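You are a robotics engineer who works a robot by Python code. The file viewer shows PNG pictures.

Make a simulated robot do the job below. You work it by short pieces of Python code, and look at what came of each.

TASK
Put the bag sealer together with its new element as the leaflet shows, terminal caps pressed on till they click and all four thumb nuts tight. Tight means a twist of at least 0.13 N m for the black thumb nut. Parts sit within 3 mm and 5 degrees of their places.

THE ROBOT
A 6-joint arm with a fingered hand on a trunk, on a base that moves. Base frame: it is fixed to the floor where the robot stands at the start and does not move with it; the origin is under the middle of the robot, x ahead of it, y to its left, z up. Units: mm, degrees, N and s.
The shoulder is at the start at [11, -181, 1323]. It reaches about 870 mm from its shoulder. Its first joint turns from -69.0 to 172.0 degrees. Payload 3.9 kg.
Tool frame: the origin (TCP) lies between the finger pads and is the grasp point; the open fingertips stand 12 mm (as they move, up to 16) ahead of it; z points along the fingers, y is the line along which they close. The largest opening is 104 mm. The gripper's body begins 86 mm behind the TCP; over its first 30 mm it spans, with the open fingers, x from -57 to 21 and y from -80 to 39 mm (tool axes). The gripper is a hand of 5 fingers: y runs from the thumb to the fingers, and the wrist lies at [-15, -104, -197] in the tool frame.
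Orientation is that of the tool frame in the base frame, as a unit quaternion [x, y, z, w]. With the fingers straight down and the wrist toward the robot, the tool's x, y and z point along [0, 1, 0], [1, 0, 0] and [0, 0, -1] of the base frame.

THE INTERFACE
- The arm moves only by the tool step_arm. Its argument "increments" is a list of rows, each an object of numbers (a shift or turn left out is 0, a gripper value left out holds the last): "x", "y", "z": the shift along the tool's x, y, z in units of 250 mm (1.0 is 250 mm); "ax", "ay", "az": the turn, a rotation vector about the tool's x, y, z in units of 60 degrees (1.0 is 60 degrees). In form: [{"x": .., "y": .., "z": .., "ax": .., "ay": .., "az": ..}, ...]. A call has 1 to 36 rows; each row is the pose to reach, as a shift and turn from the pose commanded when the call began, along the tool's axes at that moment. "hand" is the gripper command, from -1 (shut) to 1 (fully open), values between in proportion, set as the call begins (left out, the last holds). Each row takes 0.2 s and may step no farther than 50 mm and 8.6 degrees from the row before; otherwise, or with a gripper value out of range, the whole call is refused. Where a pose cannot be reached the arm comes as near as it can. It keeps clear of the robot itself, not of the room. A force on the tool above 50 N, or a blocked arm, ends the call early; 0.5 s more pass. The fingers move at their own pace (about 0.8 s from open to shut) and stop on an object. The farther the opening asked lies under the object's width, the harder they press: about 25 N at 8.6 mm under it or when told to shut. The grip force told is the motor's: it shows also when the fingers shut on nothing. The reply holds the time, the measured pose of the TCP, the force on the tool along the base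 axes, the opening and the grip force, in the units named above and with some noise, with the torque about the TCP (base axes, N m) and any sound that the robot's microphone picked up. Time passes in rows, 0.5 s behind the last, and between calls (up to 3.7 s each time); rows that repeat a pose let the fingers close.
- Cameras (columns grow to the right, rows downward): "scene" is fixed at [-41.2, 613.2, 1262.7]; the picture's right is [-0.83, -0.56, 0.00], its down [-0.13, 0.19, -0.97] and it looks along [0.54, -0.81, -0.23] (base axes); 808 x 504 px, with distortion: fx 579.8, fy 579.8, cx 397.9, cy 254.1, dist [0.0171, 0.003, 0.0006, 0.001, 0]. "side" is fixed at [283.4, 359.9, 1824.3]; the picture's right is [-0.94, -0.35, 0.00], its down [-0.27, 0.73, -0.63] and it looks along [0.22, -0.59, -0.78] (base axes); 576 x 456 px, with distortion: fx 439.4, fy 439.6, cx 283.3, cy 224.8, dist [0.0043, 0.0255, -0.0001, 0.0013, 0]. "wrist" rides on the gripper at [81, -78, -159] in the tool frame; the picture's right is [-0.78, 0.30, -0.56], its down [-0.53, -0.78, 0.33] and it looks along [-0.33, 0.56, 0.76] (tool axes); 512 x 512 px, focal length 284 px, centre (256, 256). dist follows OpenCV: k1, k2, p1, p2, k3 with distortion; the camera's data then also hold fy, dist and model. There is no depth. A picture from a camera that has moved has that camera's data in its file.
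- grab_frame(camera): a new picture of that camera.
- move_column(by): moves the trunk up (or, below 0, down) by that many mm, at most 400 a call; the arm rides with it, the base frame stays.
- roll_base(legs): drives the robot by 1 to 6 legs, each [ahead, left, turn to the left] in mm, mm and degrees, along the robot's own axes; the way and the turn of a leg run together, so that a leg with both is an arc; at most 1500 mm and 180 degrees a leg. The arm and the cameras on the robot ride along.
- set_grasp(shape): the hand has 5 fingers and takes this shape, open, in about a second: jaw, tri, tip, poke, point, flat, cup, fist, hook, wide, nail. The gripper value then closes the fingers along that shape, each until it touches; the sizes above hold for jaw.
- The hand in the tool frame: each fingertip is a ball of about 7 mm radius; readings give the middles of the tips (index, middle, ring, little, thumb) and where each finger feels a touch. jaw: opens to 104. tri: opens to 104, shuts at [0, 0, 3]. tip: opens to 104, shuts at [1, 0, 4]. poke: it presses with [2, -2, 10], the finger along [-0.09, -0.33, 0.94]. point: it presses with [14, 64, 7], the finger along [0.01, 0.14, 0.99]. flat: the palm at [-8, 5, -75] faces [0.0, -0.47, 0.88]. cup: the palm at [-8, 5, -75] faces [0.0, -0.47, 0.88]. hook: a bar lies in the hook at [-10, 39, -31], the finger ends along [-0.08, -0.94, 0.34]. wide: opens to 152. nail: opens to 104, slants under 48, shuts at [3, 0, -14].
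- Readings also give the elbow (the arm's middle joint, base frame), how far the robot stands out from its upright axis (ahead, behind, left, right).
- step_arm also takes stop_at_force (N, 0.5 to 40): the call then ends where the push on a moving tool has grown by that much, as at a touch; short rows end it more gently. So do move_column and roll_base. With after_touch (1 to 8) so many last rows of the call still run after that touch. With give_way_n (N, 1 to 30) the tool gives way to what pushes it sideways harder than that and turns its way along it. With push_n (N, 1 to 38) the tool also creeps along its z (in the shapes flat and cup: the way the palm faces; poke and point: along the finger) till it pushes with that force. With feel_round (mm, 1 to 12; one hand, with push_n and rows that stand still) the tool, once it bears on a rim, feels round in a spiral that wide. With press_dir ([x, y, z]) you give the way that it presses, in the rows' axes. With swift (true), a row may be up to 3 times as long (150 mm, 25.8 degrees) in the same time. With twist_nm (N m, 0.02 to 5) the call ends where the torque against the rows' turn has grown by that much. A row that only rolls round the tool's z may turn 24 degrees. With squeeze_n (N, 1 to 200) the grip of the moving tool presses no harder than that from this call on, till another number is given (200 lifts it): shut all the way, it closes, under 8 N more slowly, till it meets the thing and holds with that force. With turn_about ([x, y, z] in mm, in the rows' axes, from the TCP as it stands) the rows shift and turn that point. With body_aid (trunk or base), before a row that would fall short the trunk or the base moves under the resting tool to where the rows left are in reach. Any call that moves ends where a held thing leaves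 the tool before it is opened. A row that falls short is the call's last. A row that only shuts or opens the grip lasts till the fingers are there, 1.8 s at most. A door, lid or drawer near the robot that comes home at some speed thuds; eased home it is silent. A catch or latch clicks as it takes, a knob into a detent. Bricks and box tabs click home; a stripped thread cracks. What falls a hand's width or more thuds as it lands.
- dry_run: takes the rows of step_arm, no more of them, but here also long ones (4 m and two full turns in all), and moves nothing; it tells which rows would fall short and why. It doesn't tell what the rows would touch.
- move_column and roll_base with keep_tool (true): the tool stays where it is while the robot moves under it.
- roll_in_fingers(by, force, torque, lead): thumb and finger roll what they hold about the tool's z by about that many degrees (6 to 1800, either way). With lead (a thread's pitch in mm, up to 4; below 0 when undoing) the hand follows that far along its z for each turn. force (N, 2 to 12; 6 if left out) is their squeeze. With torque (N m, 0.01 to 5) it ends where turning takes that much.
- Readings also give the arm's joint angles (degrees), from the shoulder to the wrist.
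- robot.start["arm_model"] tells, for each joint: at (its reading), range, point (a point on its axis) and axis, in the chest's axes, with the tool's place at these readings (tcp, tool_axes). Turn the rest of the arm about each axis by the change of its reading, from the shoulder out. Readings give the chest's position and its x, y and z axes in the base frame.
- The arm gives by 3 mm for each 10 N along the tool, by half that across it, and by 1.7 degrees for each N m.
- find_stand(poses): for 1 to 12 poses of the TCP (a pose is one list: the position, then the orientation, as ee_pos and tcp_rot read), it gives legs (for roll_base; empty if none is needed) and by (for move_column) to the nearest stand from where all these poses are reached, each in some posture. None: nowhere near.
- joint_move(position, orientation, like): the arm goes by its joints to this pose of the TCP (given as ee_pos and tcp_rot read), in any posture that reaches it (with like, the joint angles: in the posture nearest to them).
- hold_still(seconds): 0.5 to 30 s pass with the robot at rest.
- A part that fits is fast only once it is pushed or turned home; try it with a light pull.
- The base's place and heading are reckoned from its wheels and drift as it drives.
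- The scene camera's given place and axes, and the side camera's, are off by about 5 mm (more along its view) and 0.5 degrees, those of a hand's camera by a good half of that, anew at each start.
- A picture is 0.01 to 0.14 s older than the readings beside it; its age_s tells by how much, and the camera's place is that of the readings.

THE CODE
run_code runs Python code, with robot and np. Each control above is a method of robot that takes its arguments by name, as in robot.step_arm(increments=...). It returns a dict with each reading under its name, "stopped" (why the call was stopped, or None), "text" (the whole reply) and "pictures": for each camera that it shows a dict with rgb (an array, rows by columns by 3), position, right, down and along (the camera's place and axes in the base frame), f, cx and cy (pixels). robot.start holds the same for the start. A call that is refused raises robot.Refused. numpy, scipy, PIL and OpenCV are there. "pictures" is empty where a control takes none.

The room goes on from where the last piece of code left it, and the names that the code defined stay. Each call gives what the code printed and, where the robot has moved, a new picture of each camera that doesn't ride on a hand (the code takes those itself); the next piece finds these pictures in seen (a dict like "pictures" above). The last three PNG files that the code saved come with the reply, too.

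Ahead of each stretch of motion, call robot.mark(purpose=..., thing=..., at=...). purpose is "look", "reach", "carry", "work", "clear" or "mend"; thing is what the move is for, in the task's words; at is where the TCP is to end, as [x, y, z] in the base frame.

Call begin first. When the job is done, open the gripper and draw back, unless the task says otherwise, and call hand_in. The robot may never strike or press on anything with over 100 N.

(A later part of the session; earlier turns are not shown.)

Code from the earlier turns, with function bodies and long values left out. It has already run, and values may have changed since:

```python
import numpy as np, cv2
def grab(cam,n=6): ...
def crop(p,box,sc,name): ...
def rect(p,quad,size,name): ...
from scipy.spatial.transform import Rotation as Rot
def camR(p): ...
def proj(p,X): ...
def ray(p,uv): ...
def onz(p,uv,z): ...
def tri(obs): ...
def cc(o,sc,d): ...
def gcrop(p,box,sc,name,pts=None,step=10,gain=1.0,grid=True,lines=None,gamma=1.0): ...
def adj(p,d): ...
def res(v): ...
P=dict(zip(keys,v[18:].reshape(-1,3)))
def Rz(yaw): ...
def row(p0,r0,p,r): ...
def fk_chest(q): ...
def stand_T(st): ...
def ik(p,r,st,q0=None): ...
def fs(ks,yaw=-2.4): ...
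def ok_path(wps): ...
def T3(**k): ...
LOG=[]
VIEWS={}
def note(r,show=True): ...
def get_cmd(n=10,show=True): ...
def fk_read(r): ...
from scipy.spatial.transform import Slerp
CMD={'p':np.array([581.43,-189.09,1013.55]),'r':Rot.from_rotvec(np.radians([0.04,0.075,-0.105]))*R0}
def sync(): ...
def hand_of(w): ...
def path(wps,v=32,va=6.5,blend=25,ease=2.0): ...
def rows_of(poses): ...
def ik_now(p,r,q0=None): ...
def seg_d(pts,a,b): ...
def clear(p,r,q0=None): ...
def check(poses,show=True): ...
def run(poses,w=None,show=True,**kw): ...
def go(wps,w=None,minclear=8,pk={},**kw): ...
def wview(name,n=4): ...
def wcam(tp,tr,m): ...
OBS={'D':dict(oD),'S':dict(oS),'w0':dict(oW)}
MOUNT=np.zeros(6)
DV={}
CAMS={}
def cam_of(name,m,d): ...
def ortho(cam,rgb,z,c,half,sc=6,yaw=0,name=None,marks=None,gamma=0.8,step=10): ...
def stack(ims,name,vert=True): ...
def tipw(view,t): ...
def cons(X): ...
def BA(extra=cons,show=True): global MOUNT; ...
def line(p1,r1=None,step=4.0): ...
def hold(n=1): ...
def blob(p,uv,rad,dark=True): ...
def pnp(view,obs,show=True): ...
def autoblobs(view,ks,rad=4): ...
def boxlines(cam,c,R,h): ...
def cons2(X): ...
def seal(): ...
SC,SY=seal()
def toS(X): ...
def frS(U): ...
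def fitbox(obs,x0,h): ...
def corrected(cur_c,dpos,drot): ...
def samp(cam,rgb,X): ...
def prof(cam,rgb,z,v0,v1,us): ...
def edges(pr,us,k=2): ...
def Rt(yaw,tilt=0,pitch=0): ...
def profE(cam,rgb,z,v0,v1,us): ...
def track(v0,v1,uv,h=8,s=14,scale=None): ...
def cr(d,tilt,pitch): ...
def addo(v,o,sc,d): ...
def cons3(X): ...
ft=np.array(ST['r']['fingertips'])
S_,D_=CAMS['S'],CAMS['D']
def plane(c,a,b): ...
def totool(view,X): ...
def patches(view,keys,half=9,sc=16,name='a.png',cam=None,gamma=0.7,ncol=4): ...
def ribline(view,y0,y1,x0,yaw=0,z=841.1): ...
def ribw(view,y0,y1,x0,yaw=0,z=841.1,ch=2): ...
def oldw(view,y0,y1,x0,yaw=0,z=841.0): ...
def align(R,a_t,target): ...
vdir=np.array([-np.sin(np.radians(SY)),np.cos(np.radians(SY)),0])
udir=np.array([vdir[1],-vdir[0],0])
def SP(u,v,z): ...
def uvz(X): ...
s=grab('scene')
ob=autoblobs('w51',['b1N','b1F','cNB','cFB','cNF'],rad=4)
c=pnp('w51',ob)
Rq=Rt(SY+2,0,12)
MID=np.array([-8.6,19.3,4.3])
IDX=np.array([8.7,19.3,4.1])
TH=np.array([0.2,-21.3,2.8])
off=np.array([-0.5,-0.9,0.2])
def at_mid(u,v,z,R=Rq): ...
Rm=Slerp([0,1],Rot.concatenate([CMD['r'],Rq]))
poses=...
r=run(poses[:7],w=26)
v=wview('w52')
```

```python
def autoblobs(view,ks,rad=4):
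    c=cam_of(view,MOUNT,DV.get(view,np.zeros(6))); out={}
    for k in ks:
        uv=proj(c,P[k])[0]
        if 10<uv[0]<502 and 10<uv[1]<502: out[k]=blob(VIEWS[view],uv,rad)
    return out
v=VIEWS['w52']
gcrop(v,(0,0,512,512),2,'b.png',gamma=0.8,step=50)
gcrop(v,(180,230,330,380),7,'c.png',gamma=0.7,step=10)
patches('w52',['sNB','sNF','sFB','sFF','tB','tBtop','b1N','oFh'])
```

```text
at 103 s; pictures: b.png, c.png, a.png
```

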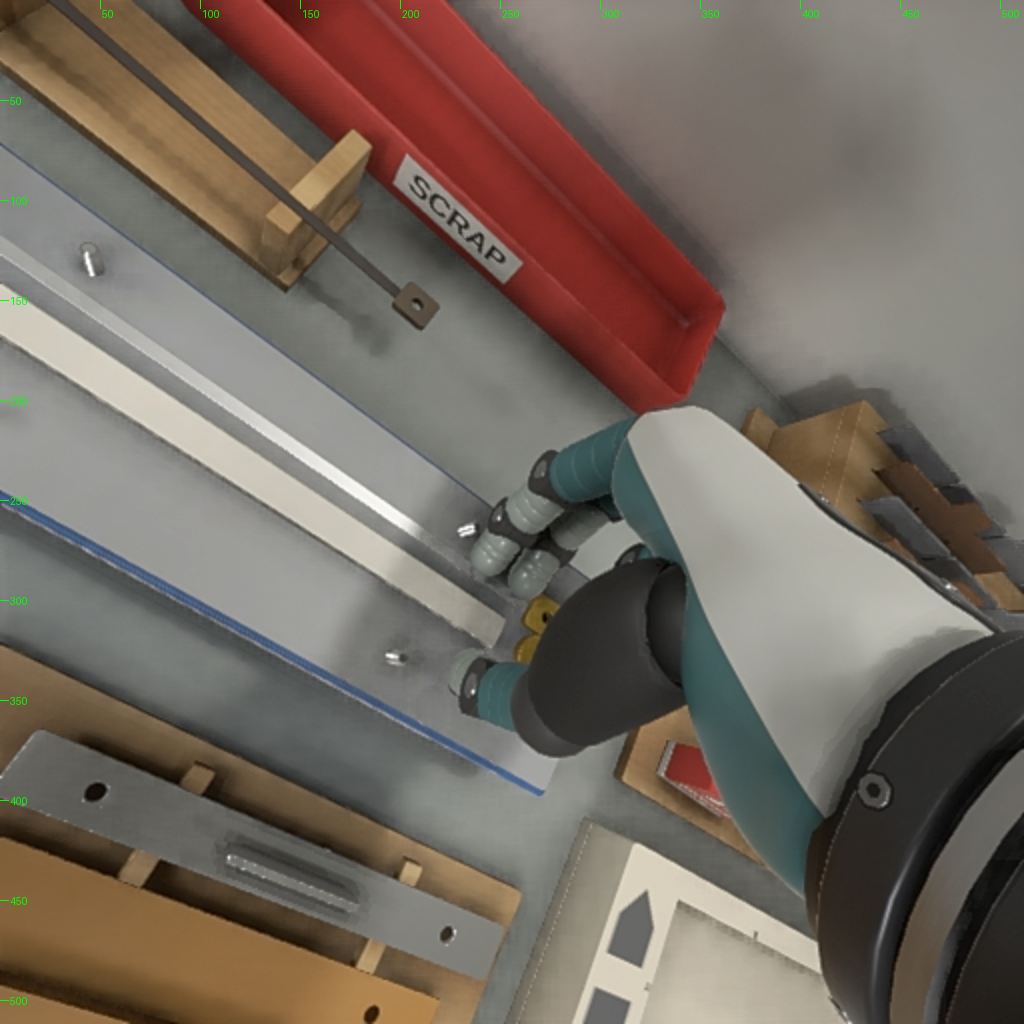

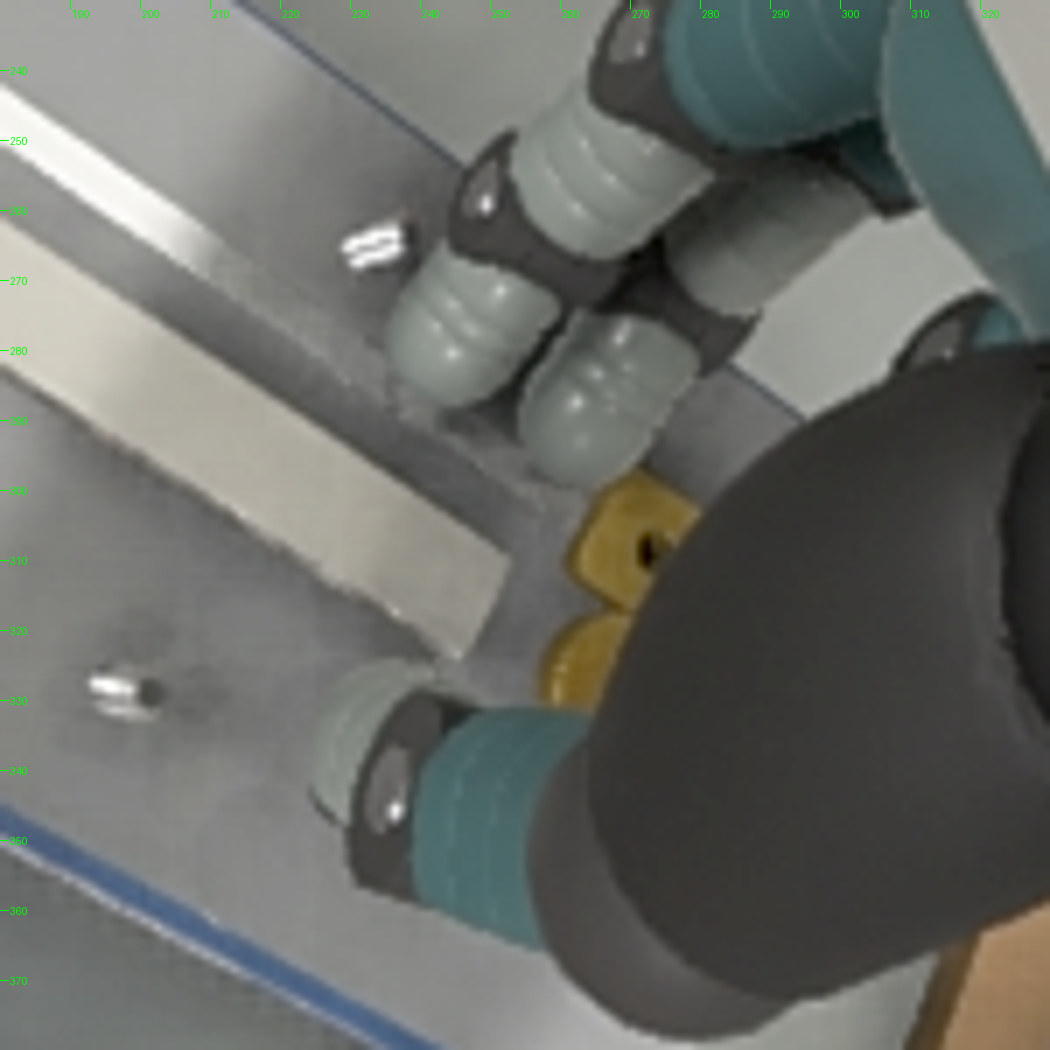

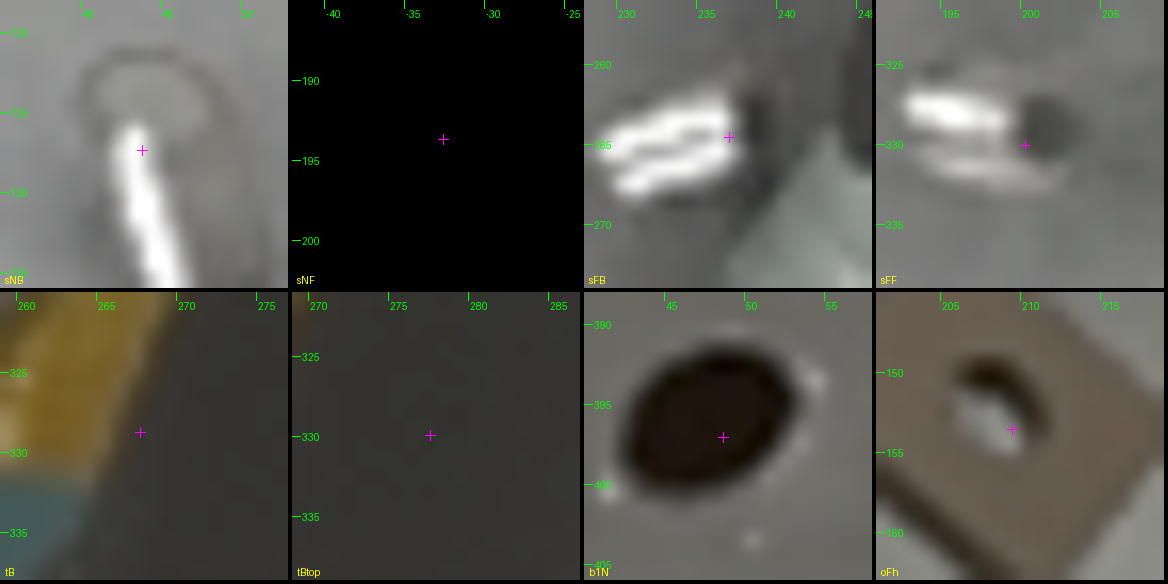

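```python
OBS['w52']=dict(b1N=np.array([47.7,396.0]),sNB=np.array([44.3,123.8]),sFF=np.array([201.2,329.0]),sFB=np.array([238.0,263.3]),b1F=blob(VIEWS['w52'],(223.5,467),4))
c=pnp('w52',OBS['w52']); ft=np.array(r['fingertips']); print([uvz(tipw('w52',t)) for t in ft[[0,1,4]]])
print('far hole',uvz(onz(c,(273.8,308.5),859.5)),'strip end',uvz(onz(c,(253,309.7),860.6)),uvz(onz(c,(245.2,324.3),860.6)))
P['spFB']=onz(c,(253,309.7),860.6); P['spFF']=onz(c,(245.2,324.3),860.6)
z=uvz(tipw('w52',ft[1]))[2]; dz=np.clip(864.1-z,-1,1); print(dz)
ps=[(at_mid(20.5-2.0*np.clip((-128-vv)/20,0,1),vv,864.2+dz),Rq) for vv in np.r_[np.arange(-103,-152,-4.9),-154.5]]
robot.mark(purpose='work',thing='new element',at=ps[-1][0].round(1).tolist())
r=run(ps,stop_at_force=5)
v=wview('w53')
gcrop(v,(0,0,512,512),2,'a.png',gamma=0.8,step=50)
gcrop(v,(180,230,330,380),7,'b.png',gamma=0.7,step=10)
s=grab('scene'); d=grab('side')
stack([gcrop(s,(290,300,425,380),7,'tmp.jpg',gamma=0.7),gcrop(d,(205,285,265,345),8,'tmp.jpg',gamma=0.7)],'c.png')
```

```text
w52 [-0.84 -0.12 -0.75 -0.53  0.01  0.04] {'b1N': [0.5, -0.1], 'sNB': [-0.2, 0.1], 'sFF': [-0.1, -0.2], 'sFB': [-0.1, 0.0], 'b1F': [-0.1, 0.5]}
[array([ 19.82, -80.6 , 863.2 ]), array([ 20.23, -98.2 , 862.8 ]), array([-19.07, -92.2 , 873.29])]
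far hole [  15.24 -116.01  859.5 ] strip end [  4.98 -99.88 860.6 ] [ -7.25 -99.49 860.6 ]
1.0
t 106.2 pos [562.5, -295.2, 873.8] F [0.4, 0.9, 0.1] T [0.03, -0.02, -0.01] w 26.1 g 0.0 stop None
    joints allow a turn about the tool's z of: [90.0, -30.0]
cmd [ 562.88 -296.5   873.25] rot err [ 0.05 11.94 -0.52] rms 0.4864990652887685
at 106 s; pictures: scene, side, a.png, b.png, c.png
```

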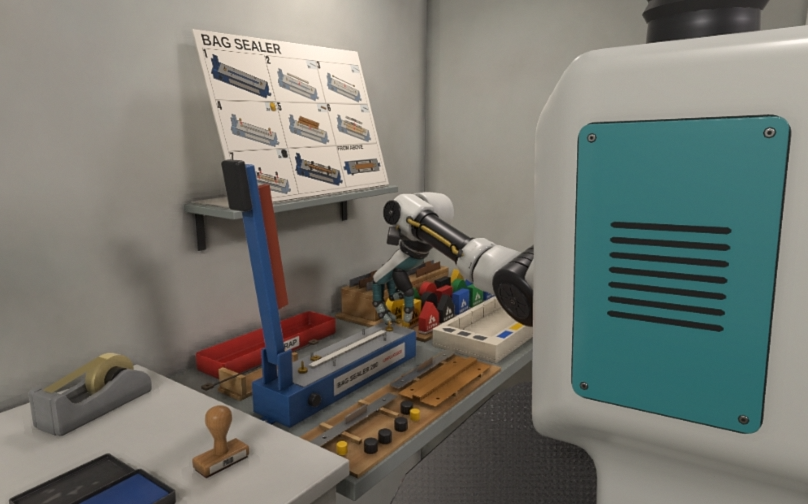

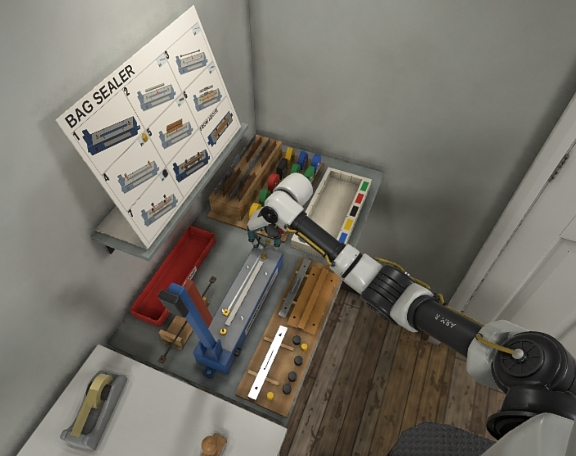

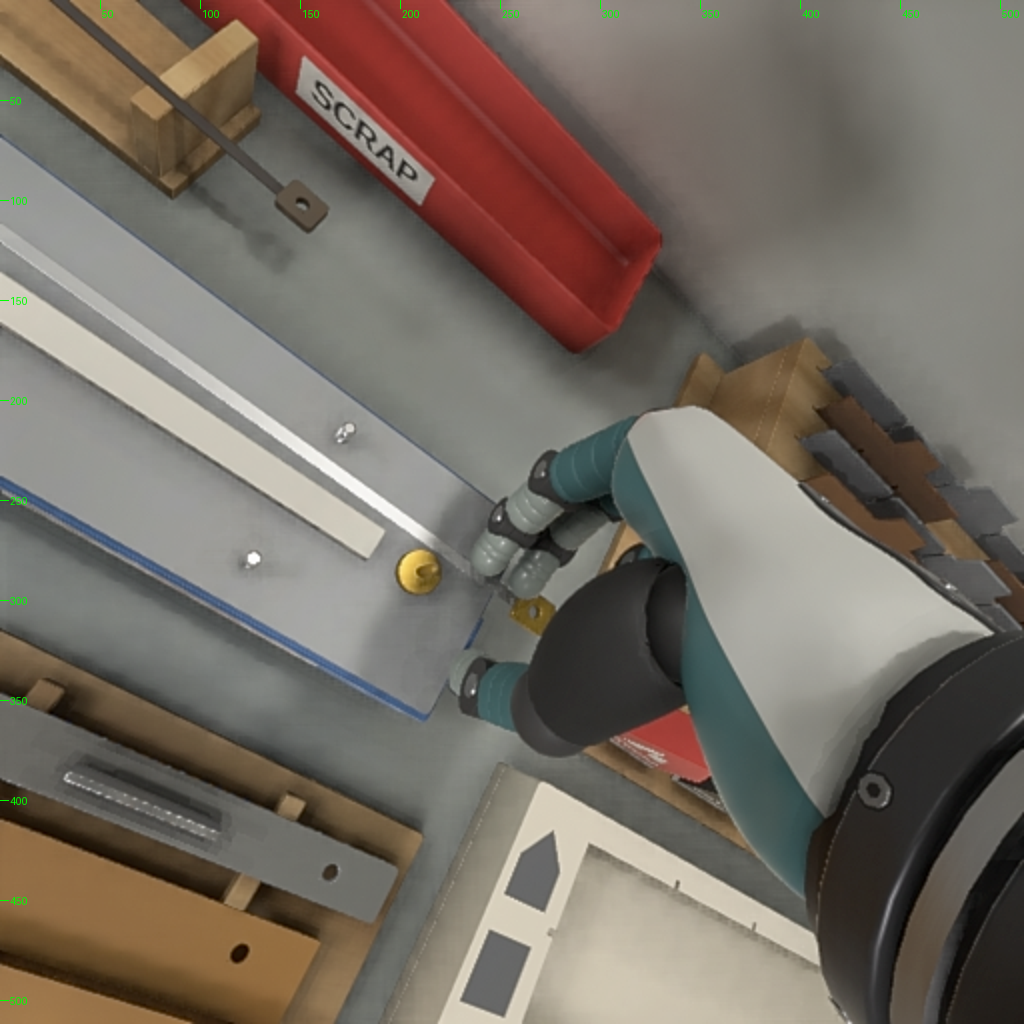

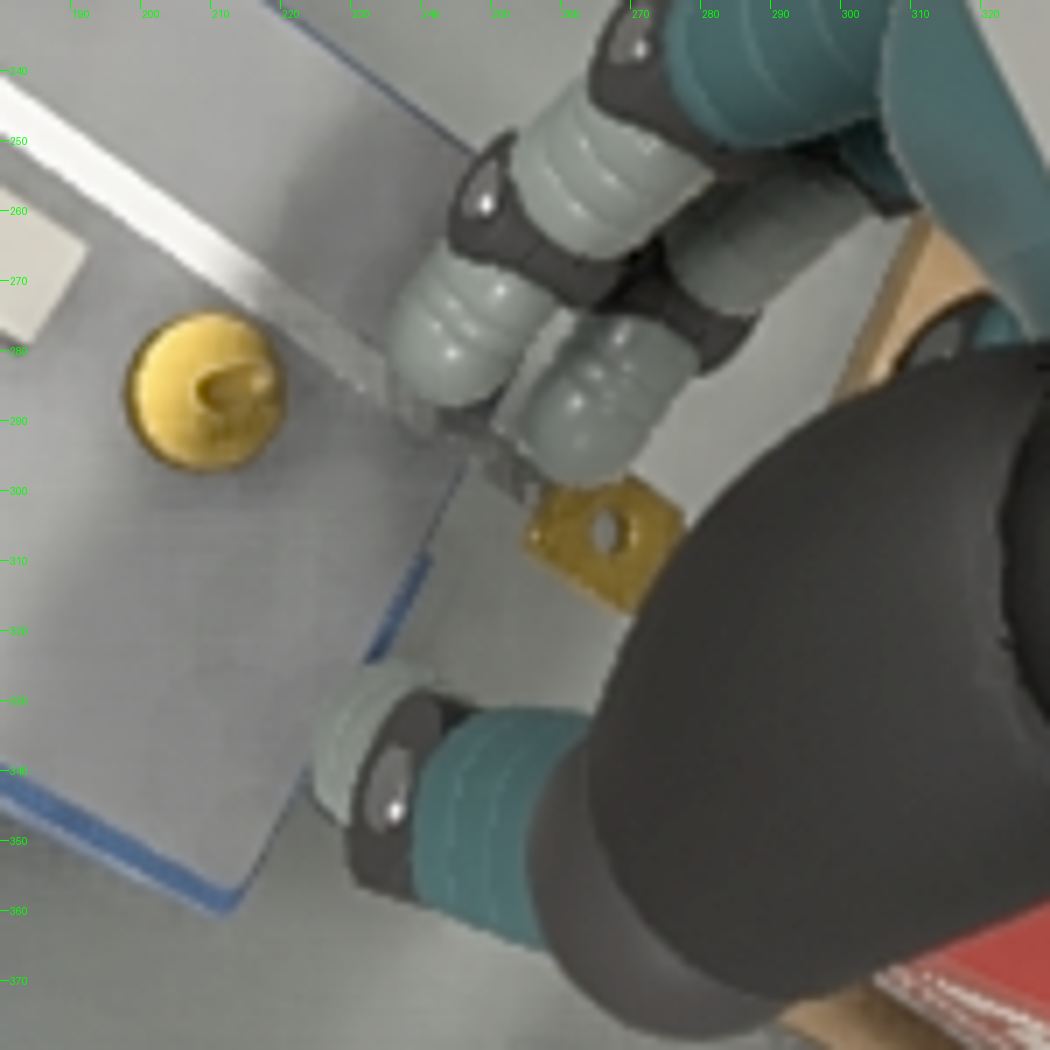

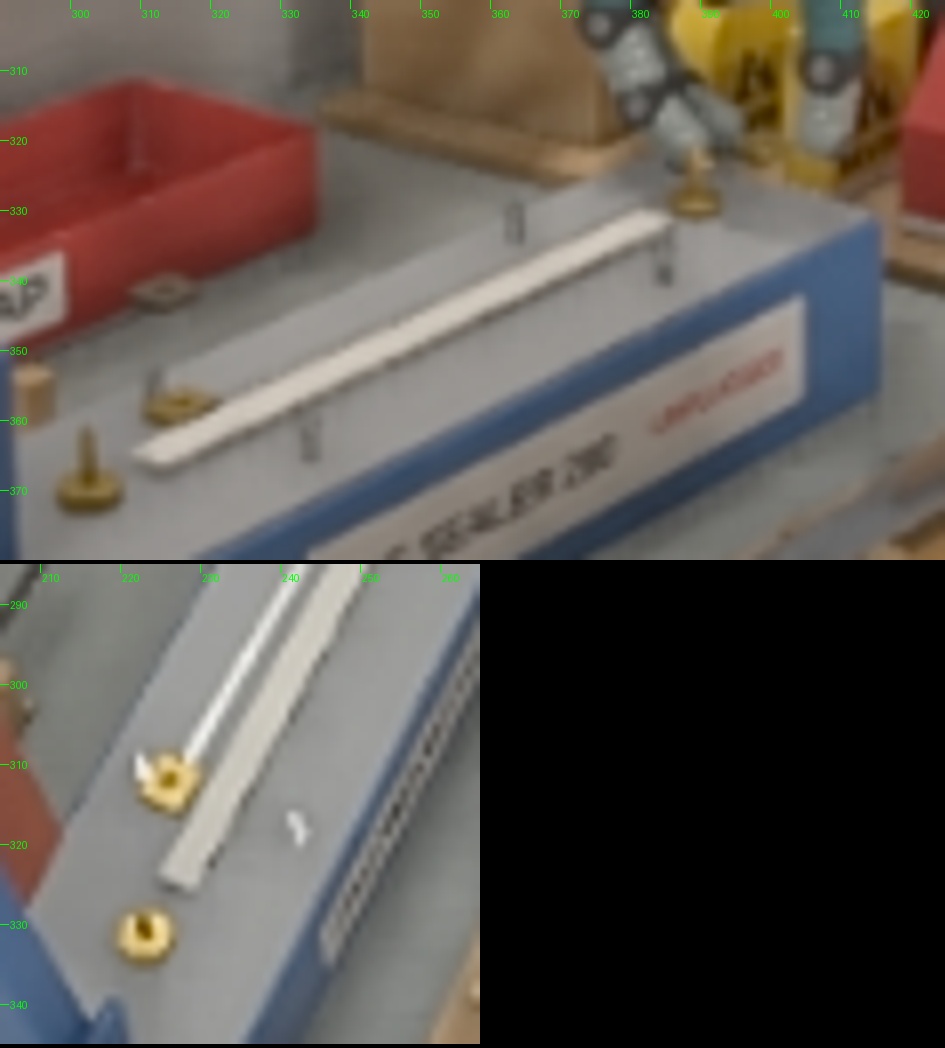

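```python
ob=autoblobs('w53',['b1F','cFB'],rad=4.5)
ob.update(tB=np.array([209.4,285.8]),tBtop=np.array([217.0,284.2]),sFF=np.array([126.6,279.2]),sFB=np.array([175.2,214.6]))
OBS['w53']=ob; c=pnp('w53',ob)
patches('w53',['sFB','sFF','tB','tBtop','spFB','spFF','b1F','oFh'])
gcrop(VIEWS['w53'],(245,285,290,325),22,'b.png',gamma=0.7,step=5)
print('far hole',uvz(onz(c,(267.3,305.8),859.5)),'corner',uvz(onz(c,(254.7,307.3),859.5)),uvz(onz(c,(270.5,317.5),859.5)),uvz(onz(c,(278,304.5),859.5)))
print('near',uvz(onz(D_,(226.2,311.8),859.5)),uvz(onz(S_,(315.7,357.6),859.5)))
print('strip',uvz(onz(c,(192.6,265.1),860.6)),uvz(onz(c,(184.2,279.5),860.6)),'end',uvz(onz(c,(244,299),856.2)),uvz(onz(c,(213,357),856.2)))
for uv in ((0,117.5),(100,187),(200,258.8)): print(uvz(onz(c,uv,857)))
```

```text
w53 [-2.04  0.07  1.17 -0.04  0.05  0.19] {'b1F': [-0.3, 1.3], 'cFB': [0.3, -0.1], 'tB': [0.5, -0.1], 'tBtop': [-0.0, 0.1], 'sFF': [0.0, 0.1], 'sFB': [-1.0, -0.2]}
far hole [  11.94 -166.46  859.5 ] corner [   5.31 -157.32  859.5 ] [   5.56 -173.41  859.5 ] [  17.86 -174.59  859.5 ]
near [ 17.51  69.05 859.5 ] [ 17.89  69.   859.5 ]
strip [  5.37 -99.81 860.6 ] [  -6.24 -100.27  860.6 ] end [   6.97 -147.68  856.2 ] [ -40.03 -147.23  856.2 ]
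[ 15.31  36.67 857.  ]
[ 15.05 -24.16 857.  ]
[  13.3  -102.47  857.  ]
at 106 s; pictures: a.png, b.png
```

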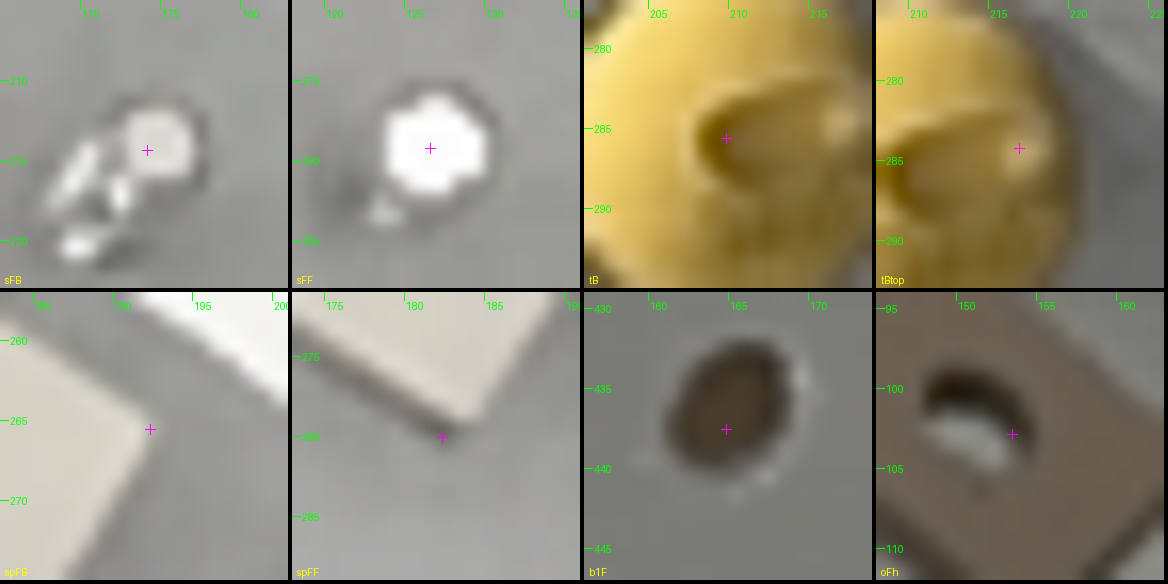

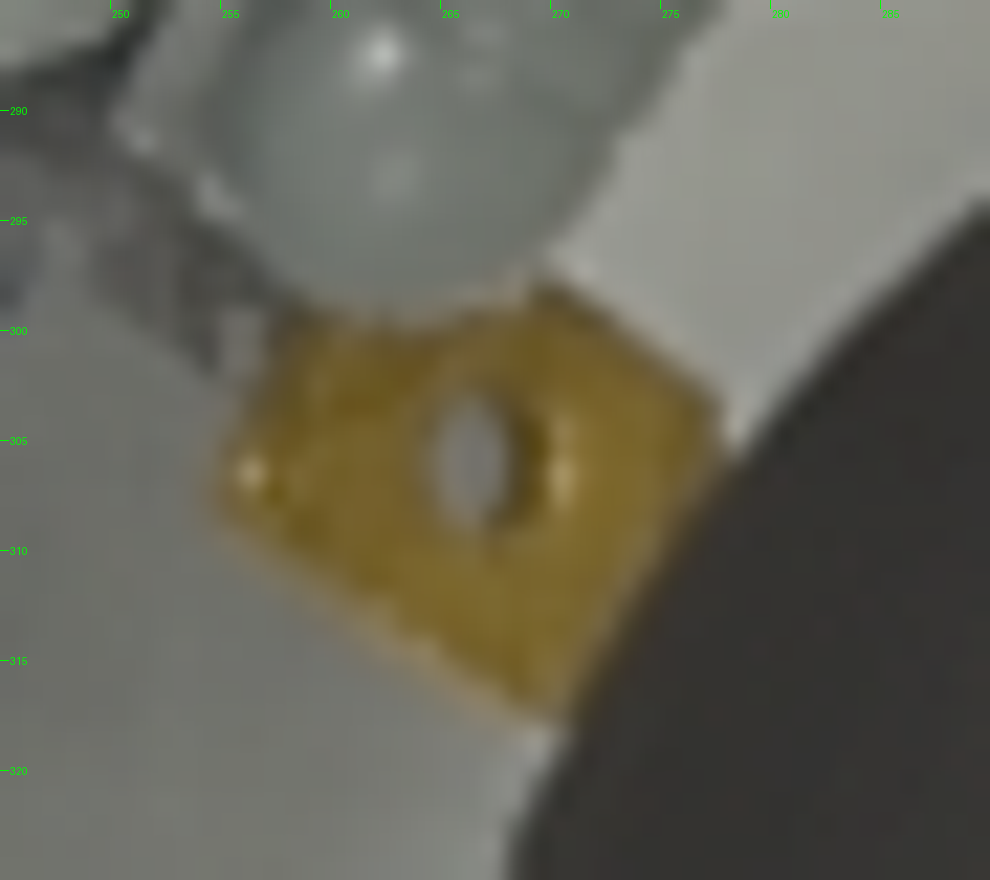

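```python
Re=Rt(SY-1.2+1.5,0,-3); GP=np.array([0.1,-0.6,3.9]); off=np.array([-0.6,-0.5,0.3])
pe=SP(12.0,-166.5,857.85)-Re.apply(GP)-off
p0=CMD['p'].copy(); Rm=Slerp([0,1],Rot.concatenate([CMD['r'],Re]))
def via(u,v,z,t): return (SP(u,v,z)-Rm(t).apply(MID)-off,Rm(t))
poses=[via(20,-152,869,0.1),via(26,-158,872,0.4),via(31.5,-170,870,0.75),(pe+[0,0,6],Re),(pe+[0,0,2],Re),(pe,Re)]
check(poses)
for p,r_ in poses: print(uvz(p+r_.apply(MID)),uvz(p+r_.apply(IDX)),uvz(p+r_.apply(TH)))
robot.mark(purpose='reach',thing='new element',at=pe.round(1).tolist())
r=run(poses,w=22); print(r['fingertips'])
v=wview('w54')
gcrop(v,(180,230,330,380),7,'b.png',gamma=0.7,step=10)
patches('w54',['sFB','sFF','tB','tBtop','spFB','cFB','b1F','oFh'])
```

```text
6 rows {'lever': ('cam', 200), 'shelf': ('hand', 132)} q [ 34.  38.   0.  69.  41. -65. -12.] elbow [ 183. -183. 1012.] every row is in reach
[  20.58 -151.47  868.7 ] [  20.07 -134.18  868.89] [ -19.34 -143.93  877.53]
[  26.58 -157.47  871.7 ] [  26.2  -140.18  871.88] [ -13.84 -149.59  877.4 ]
[  32.08 -169.47  869.7 ] [  31.86 -152.18  869.89] [  -8.61 -161.18  871.71]
[  32.52 -174.57  864.19] [  32.42 -157.27  864.39] [  -8.15 -165.98  863.57]
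[  32.52 -174.57  860.19] [  32.42 -157.27  860.39] [  -8.15 -165.98  859.57]
[  32.52 -174.57  858.19] [  32.42 -157.27  858.39] [  -8.15 -165.98  857.57]
t 107.8 pos [574.7, -316.6, 860.2] F [-0.5, 0.4, -0.2] T [-0.07, 0.03, 0.01] w 19.4 g 0.1 stop None
    joints allow a turn about the tool's z of: [110.0, -30.0]
[[8.3, 17.8, 3.7], [-9.0, 18.1, 4.7], [-24.4, -7.8, -56.6], [-36.0, -9.1, -62.3], [-0.1, -19.1, 2.8]]
at 108 s; pictures: scene, side, b.png, a.png
```

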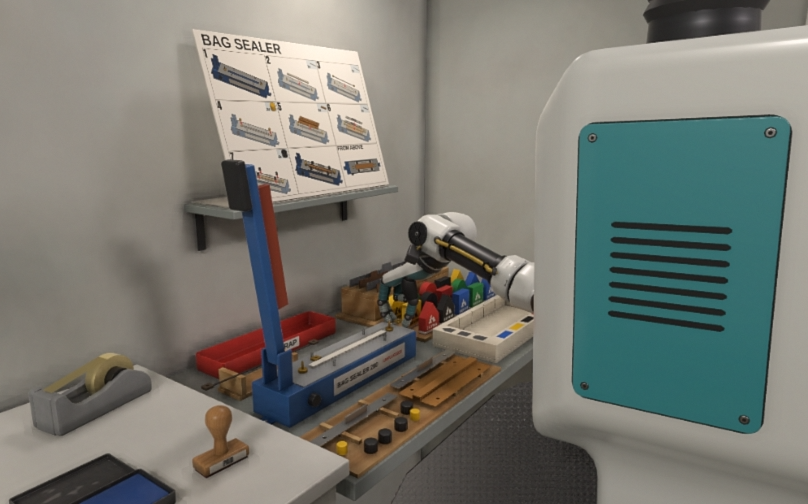

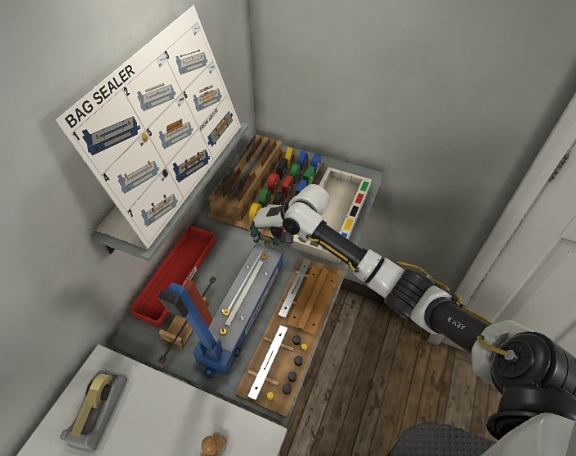

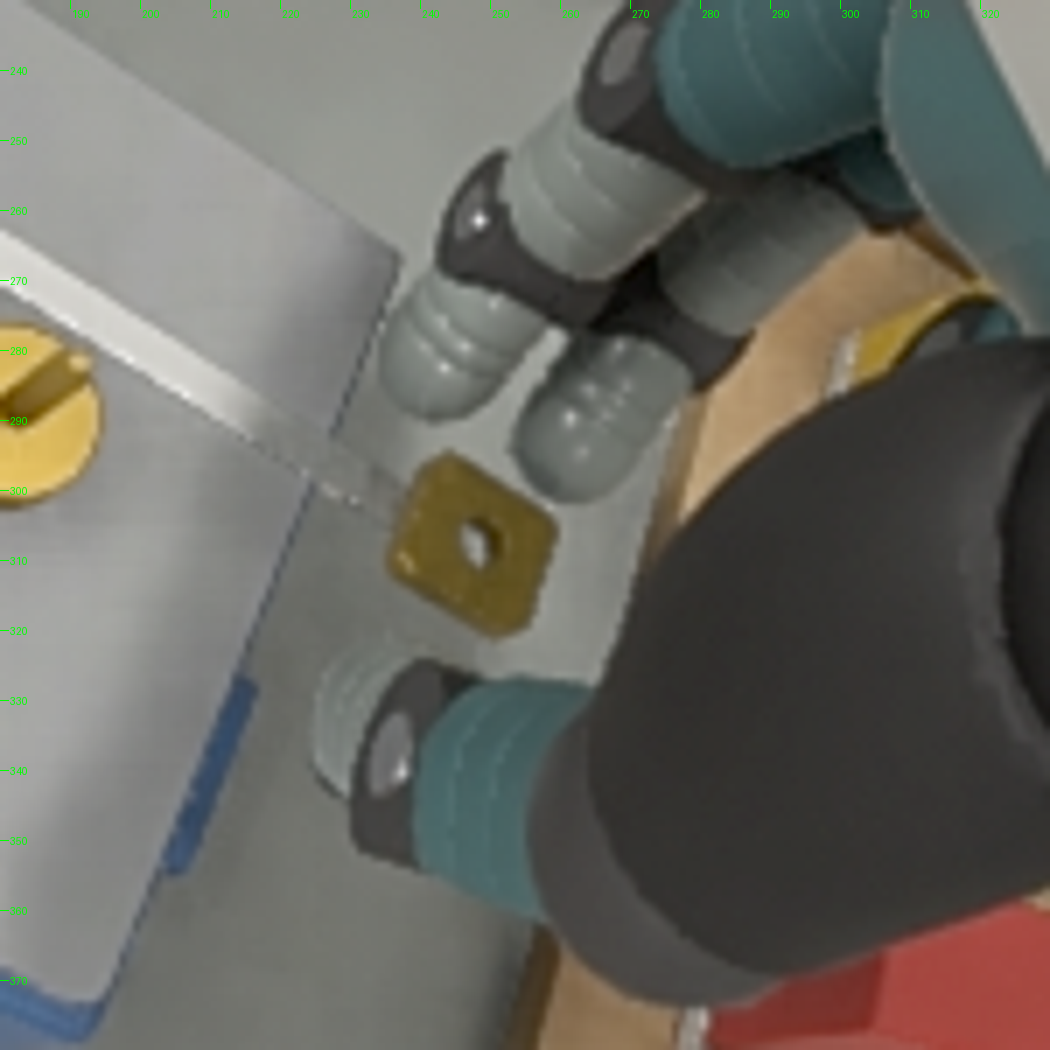

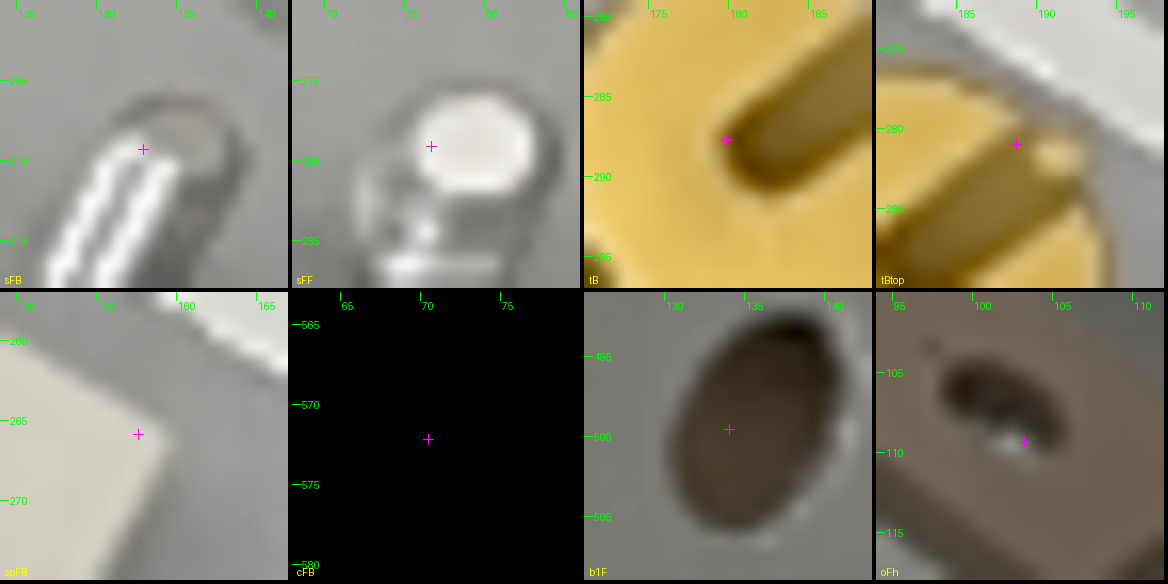

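```python
c53=CAMS['w53']; P['spFB']=onz(c53,(192.6,265.1),860.6); P['spFF']=onz(c53,(184.2,279.5),860.6)
P['b1F']=np.mean([onz(CAMS[k],OBS[k]['b1F'],816.3) for k in ('w48','w49','w50','w51','w52','w53')],0); print(P['b1F'])
OBS['w54']=dict(sFB=np.array([135.0,209.3]),sFF=np.array([79.4,279.0]),tB=np.array([182.7,287.8]),tBtop=np.array([191.0,281.8]),spFB=np.array([160.0,266.0]),b1F=np.array([135.7,499.2]))
c=pnp('w54',OBS['w54'])
h=onz(c,(248.6,307.5),859.5); print('hole',uvz(h),'centre in tool',totool('w54',h-[0,0,1.65]).round(2))
print('tri',[ (uvz(x) if i==0 else x) for i,x in enumerate(tri([(c,(248.6,307.5)),(c53,(267.3,305.8))]))])
print([uvz(tipw('w54',t)) for t in np.array(r['fingertips'])[[0,1,4]]])
gcrop(VIEWS['w54'],(228,288,268,328),24,'b.png',gamma=0.6,step=5,lines=[proj(c,[h+a*udir+b*vdir+[0,0,z] for a,b in ((7,8),(7,-8),(-7,-8),(-7,8),(7,8))]) for z in (0,-3.3)])
```

```text
[ 458.62 -305.52  816.3 ]
w54 [ 0.2   1.08 -1.   -0.07 -0.06  0.17] {'sFB': [0.3, 0.1], 'sFF': [-0.3, 0.3], 'tB': [-0.6, 0.4], 'tBtop': [0.1, -0.4], 'spFB': [0.0, -0.4], 'b1F': [0.1, -0.1]}
hole [  13.44 -166.06  859.5 ] centre in tool [-1.08  0.17  2.64]
tri [array([   9.91, -162.99,  865.93]), [[0.2, 0.1], [-0.2, -0.1]]]
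[array([  31.03, -156.54,  857.73]), array([  31.52, -173.84,  856.77]), array([  -5.8 , -165.24,  856.66])]
at 108 s; pictures: b.png
```

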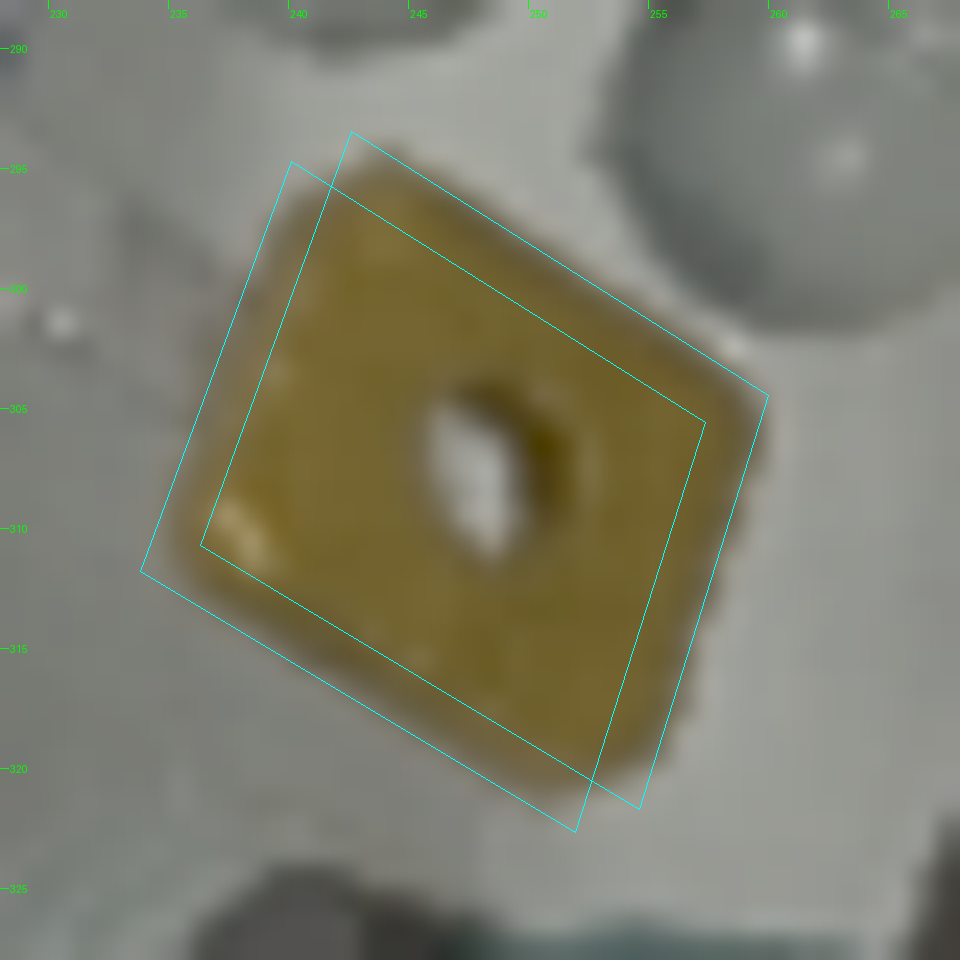

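```python
def edgeuv(view,v0,v1,u0,z,half=5,ch=2):
    c=CAMS[view]; us=np.arange(-half,half,.1); vs=np.arange(v0,v1,.5); U,V=np.meshgrid(us,vs)
    X=np.array([SC[0],SC[1],z])+(u0+U)[...,None]*udir+V[...,None]*vdir
    uv=(proj(c,X.reshape(-1,3))-.5).reshape(*U.shape,2).astype(np.float32)
    o=cv2.remap(VIEWS[view]['rgb'],uv[...,0],uv[...,1],cv2.INTER_CUBIC)[...,ch].astype(float).mean(0)
    e=edges(o,us); return round(u0+np.mean(e),2),round(e[1]-e[0],2)
for vw in ('w53','w54'): print(vw,edgeuv(vw,-110,-95,13,856.8),edgeuv(vw,-60,-40,14,856.8),edgeuv(vw,-90,-70,0,860.6,half=8))
pe2=CMD['p']-1.0*vdir+0.4*udir+[0,0,0.7]
robot.mark(purpose='reach',thing='new element',at=pe2.round(1).tolist())
r=run([(pe2,Re)]*2)
v=wview('w55')
patches('w55',['sFB','sFF','tB','tBtop','spFB','b1F'],ncol=3)
gcrop(v,(228,288,268,328),16,'b.png',gamma=0.6,step=5)
```

```text
w53 (np.float64(13.11), np.float64(4.82)) (np.float64(14.17), np.float64(4.86)) (np.float64(-0.48), np.float64(11.69))
w54 (np.float64(14.1), np.float64(4.83)) (np.float64(14.62), np.float64(4.83)) (np.float64(-0.76), np.float64(11.71))
t 108.4 pos [576.2, -319.3, 861.1] F [0.1, 0.3, -0.8] T [0.02, 0.01, -0.02] w 20.4 g 0.0 stop None
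    joints allow a turn about the tool's z of: [110.0, -30.0]
at 108 s; pictures: scene, side, a.png, b.png
```

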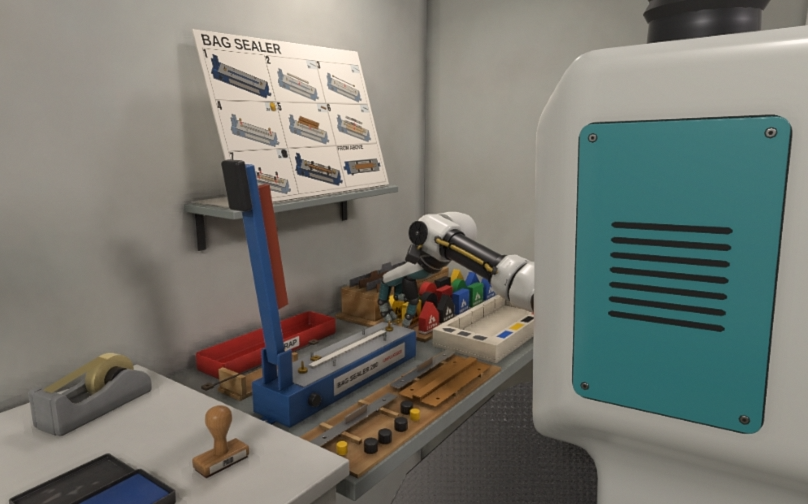

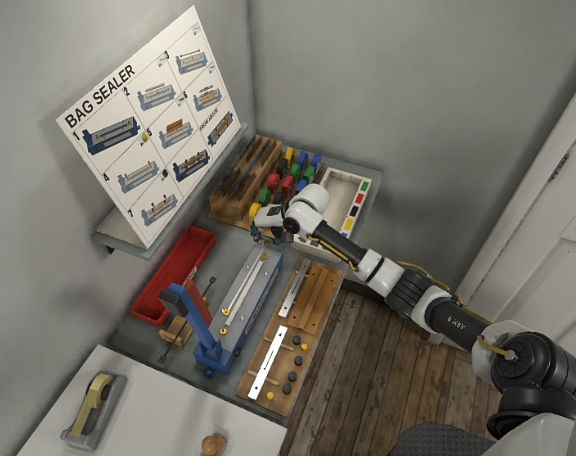

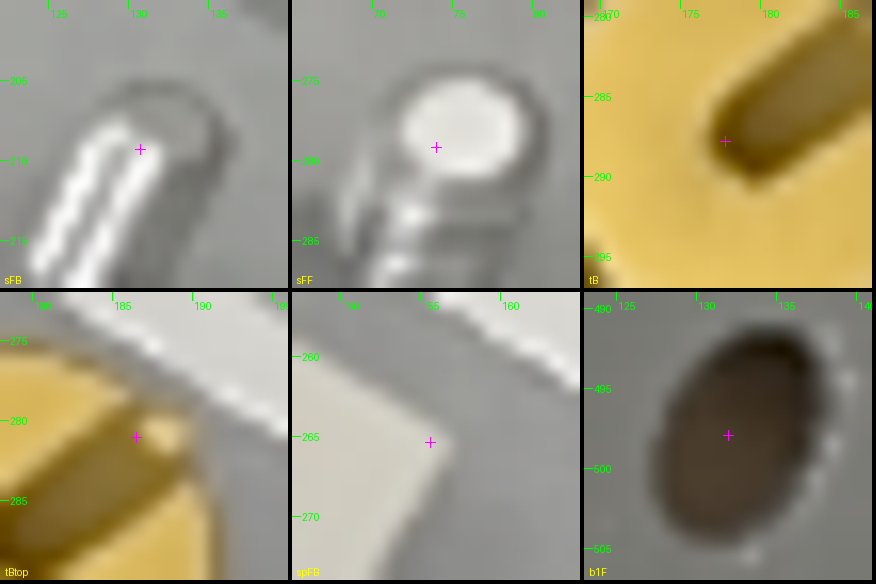

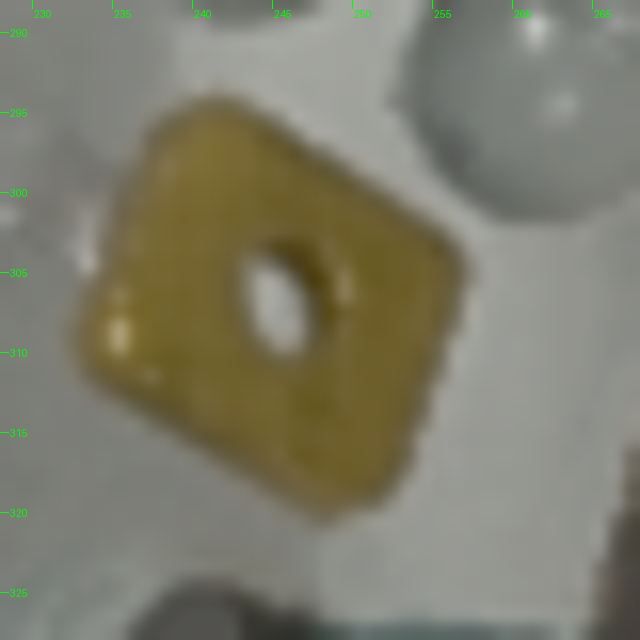

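```python
OBS['w55']=dict(sFB=np.array([132.0,208.4]),sFF=np.array([75.6,277.9]),tB=np.array([179.8,287.3]),tBtop=np.array([187.9,281.0]),spFB=np.array([157.3,265.3]),b1F=np.array([132.6,498.0]))
c=pnp('w55',OBS['w55'])
h=onz(c,(246.2,306.7),859.5); print('hole',uvz(h),'centre in tool',totool('w55',h-[0,0,1.65]).round(2))
print([uvz(tipw('w55',t)) for t in np.array(r['fingertips'])[[0,1,4]]])
# fingertips' mean tool z near this opening, from the log
T=[np.array(l['fingertips'])[[0,1,4]] for l in LOG if l.get('shape')=='tri' and 9<l.get('width',0)<21]; T=np.unique(np.array(T),axis=0); print(len(T),T.mean(0).round(2))
```

```text
w55 [-0.13  0.47 -0.84 -0.08 -0.    0.16] {'sFB': [0.3, 0.2], 'sFF': [-0.1, 0.4], 'tB': [-0.6, 0.1], 'tBtop': [0.1, -0.4], 'spFB': [-0.2, -0.5], 'b1F': [0.1, -0.0]}
hole [  13.56 -166.13  859.5 ] centre in tool [0.48 0.15 3.5 ]
[array([  31.13, -158.17,  858.57]), array([  31.62, -175.46,  857.61]), array([  -5.7 , -166.87,  857.54])]
12 [[  8.53  15.12   4.06]
 [ -8.87  15.31   3.95]
 [ -0.18 -16.22   2.86]]
at 108 s; pictures: none, as the robot has not moved
```

```python
robot.mark(purpose='reach',thing='new element',at=CMD['p'].round(1).tolist())
r=run(hold(3),w=0,squeeze_n=12); print(r['fingertips'])
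v=wview('w56')
gcrop(v,(0,100,330,400),3.2,'a.png',gamma=0.7,step=20)
gcrop(v,(215,270,290,345),13,'b.png',gamma=0.6,step=5)
s=grab('scene'); d=grab('side')
stack([gcrop(s,(290,300,425,380),7,'tmp.jpg',gamma=0.7),gcrop(d,(205,285,265,345),8,'tmp.jpg',gamma=0.7)],'c.png')
```

```text
t 110.2 pos [576.2, -319.5, 861.1] F [0.7, 0.2, -0.3] T [0.01, 0.01, -0.07] w 8.1 g 12.3 stop None
    mean force: [0.1, -0.01, -0.03]
    touch: [[9.4, 9.6, 3.9], [-3.5, 7.6, 1.9], -, -, [1.3, -4.0, 2.3]]
    joints allow a turn about the tool's z of: [110.0, -30.0]
[[9.3, 13.8, 5.0], [-9.9, 5.3, 2.4], [-24.2, -6.6, -62.9], [-36.3, -6.0, -69.2], [0.1, -8.7, 1.5]]
at 110 s; pictures: scene, side, a.png, b.png, c.png
```

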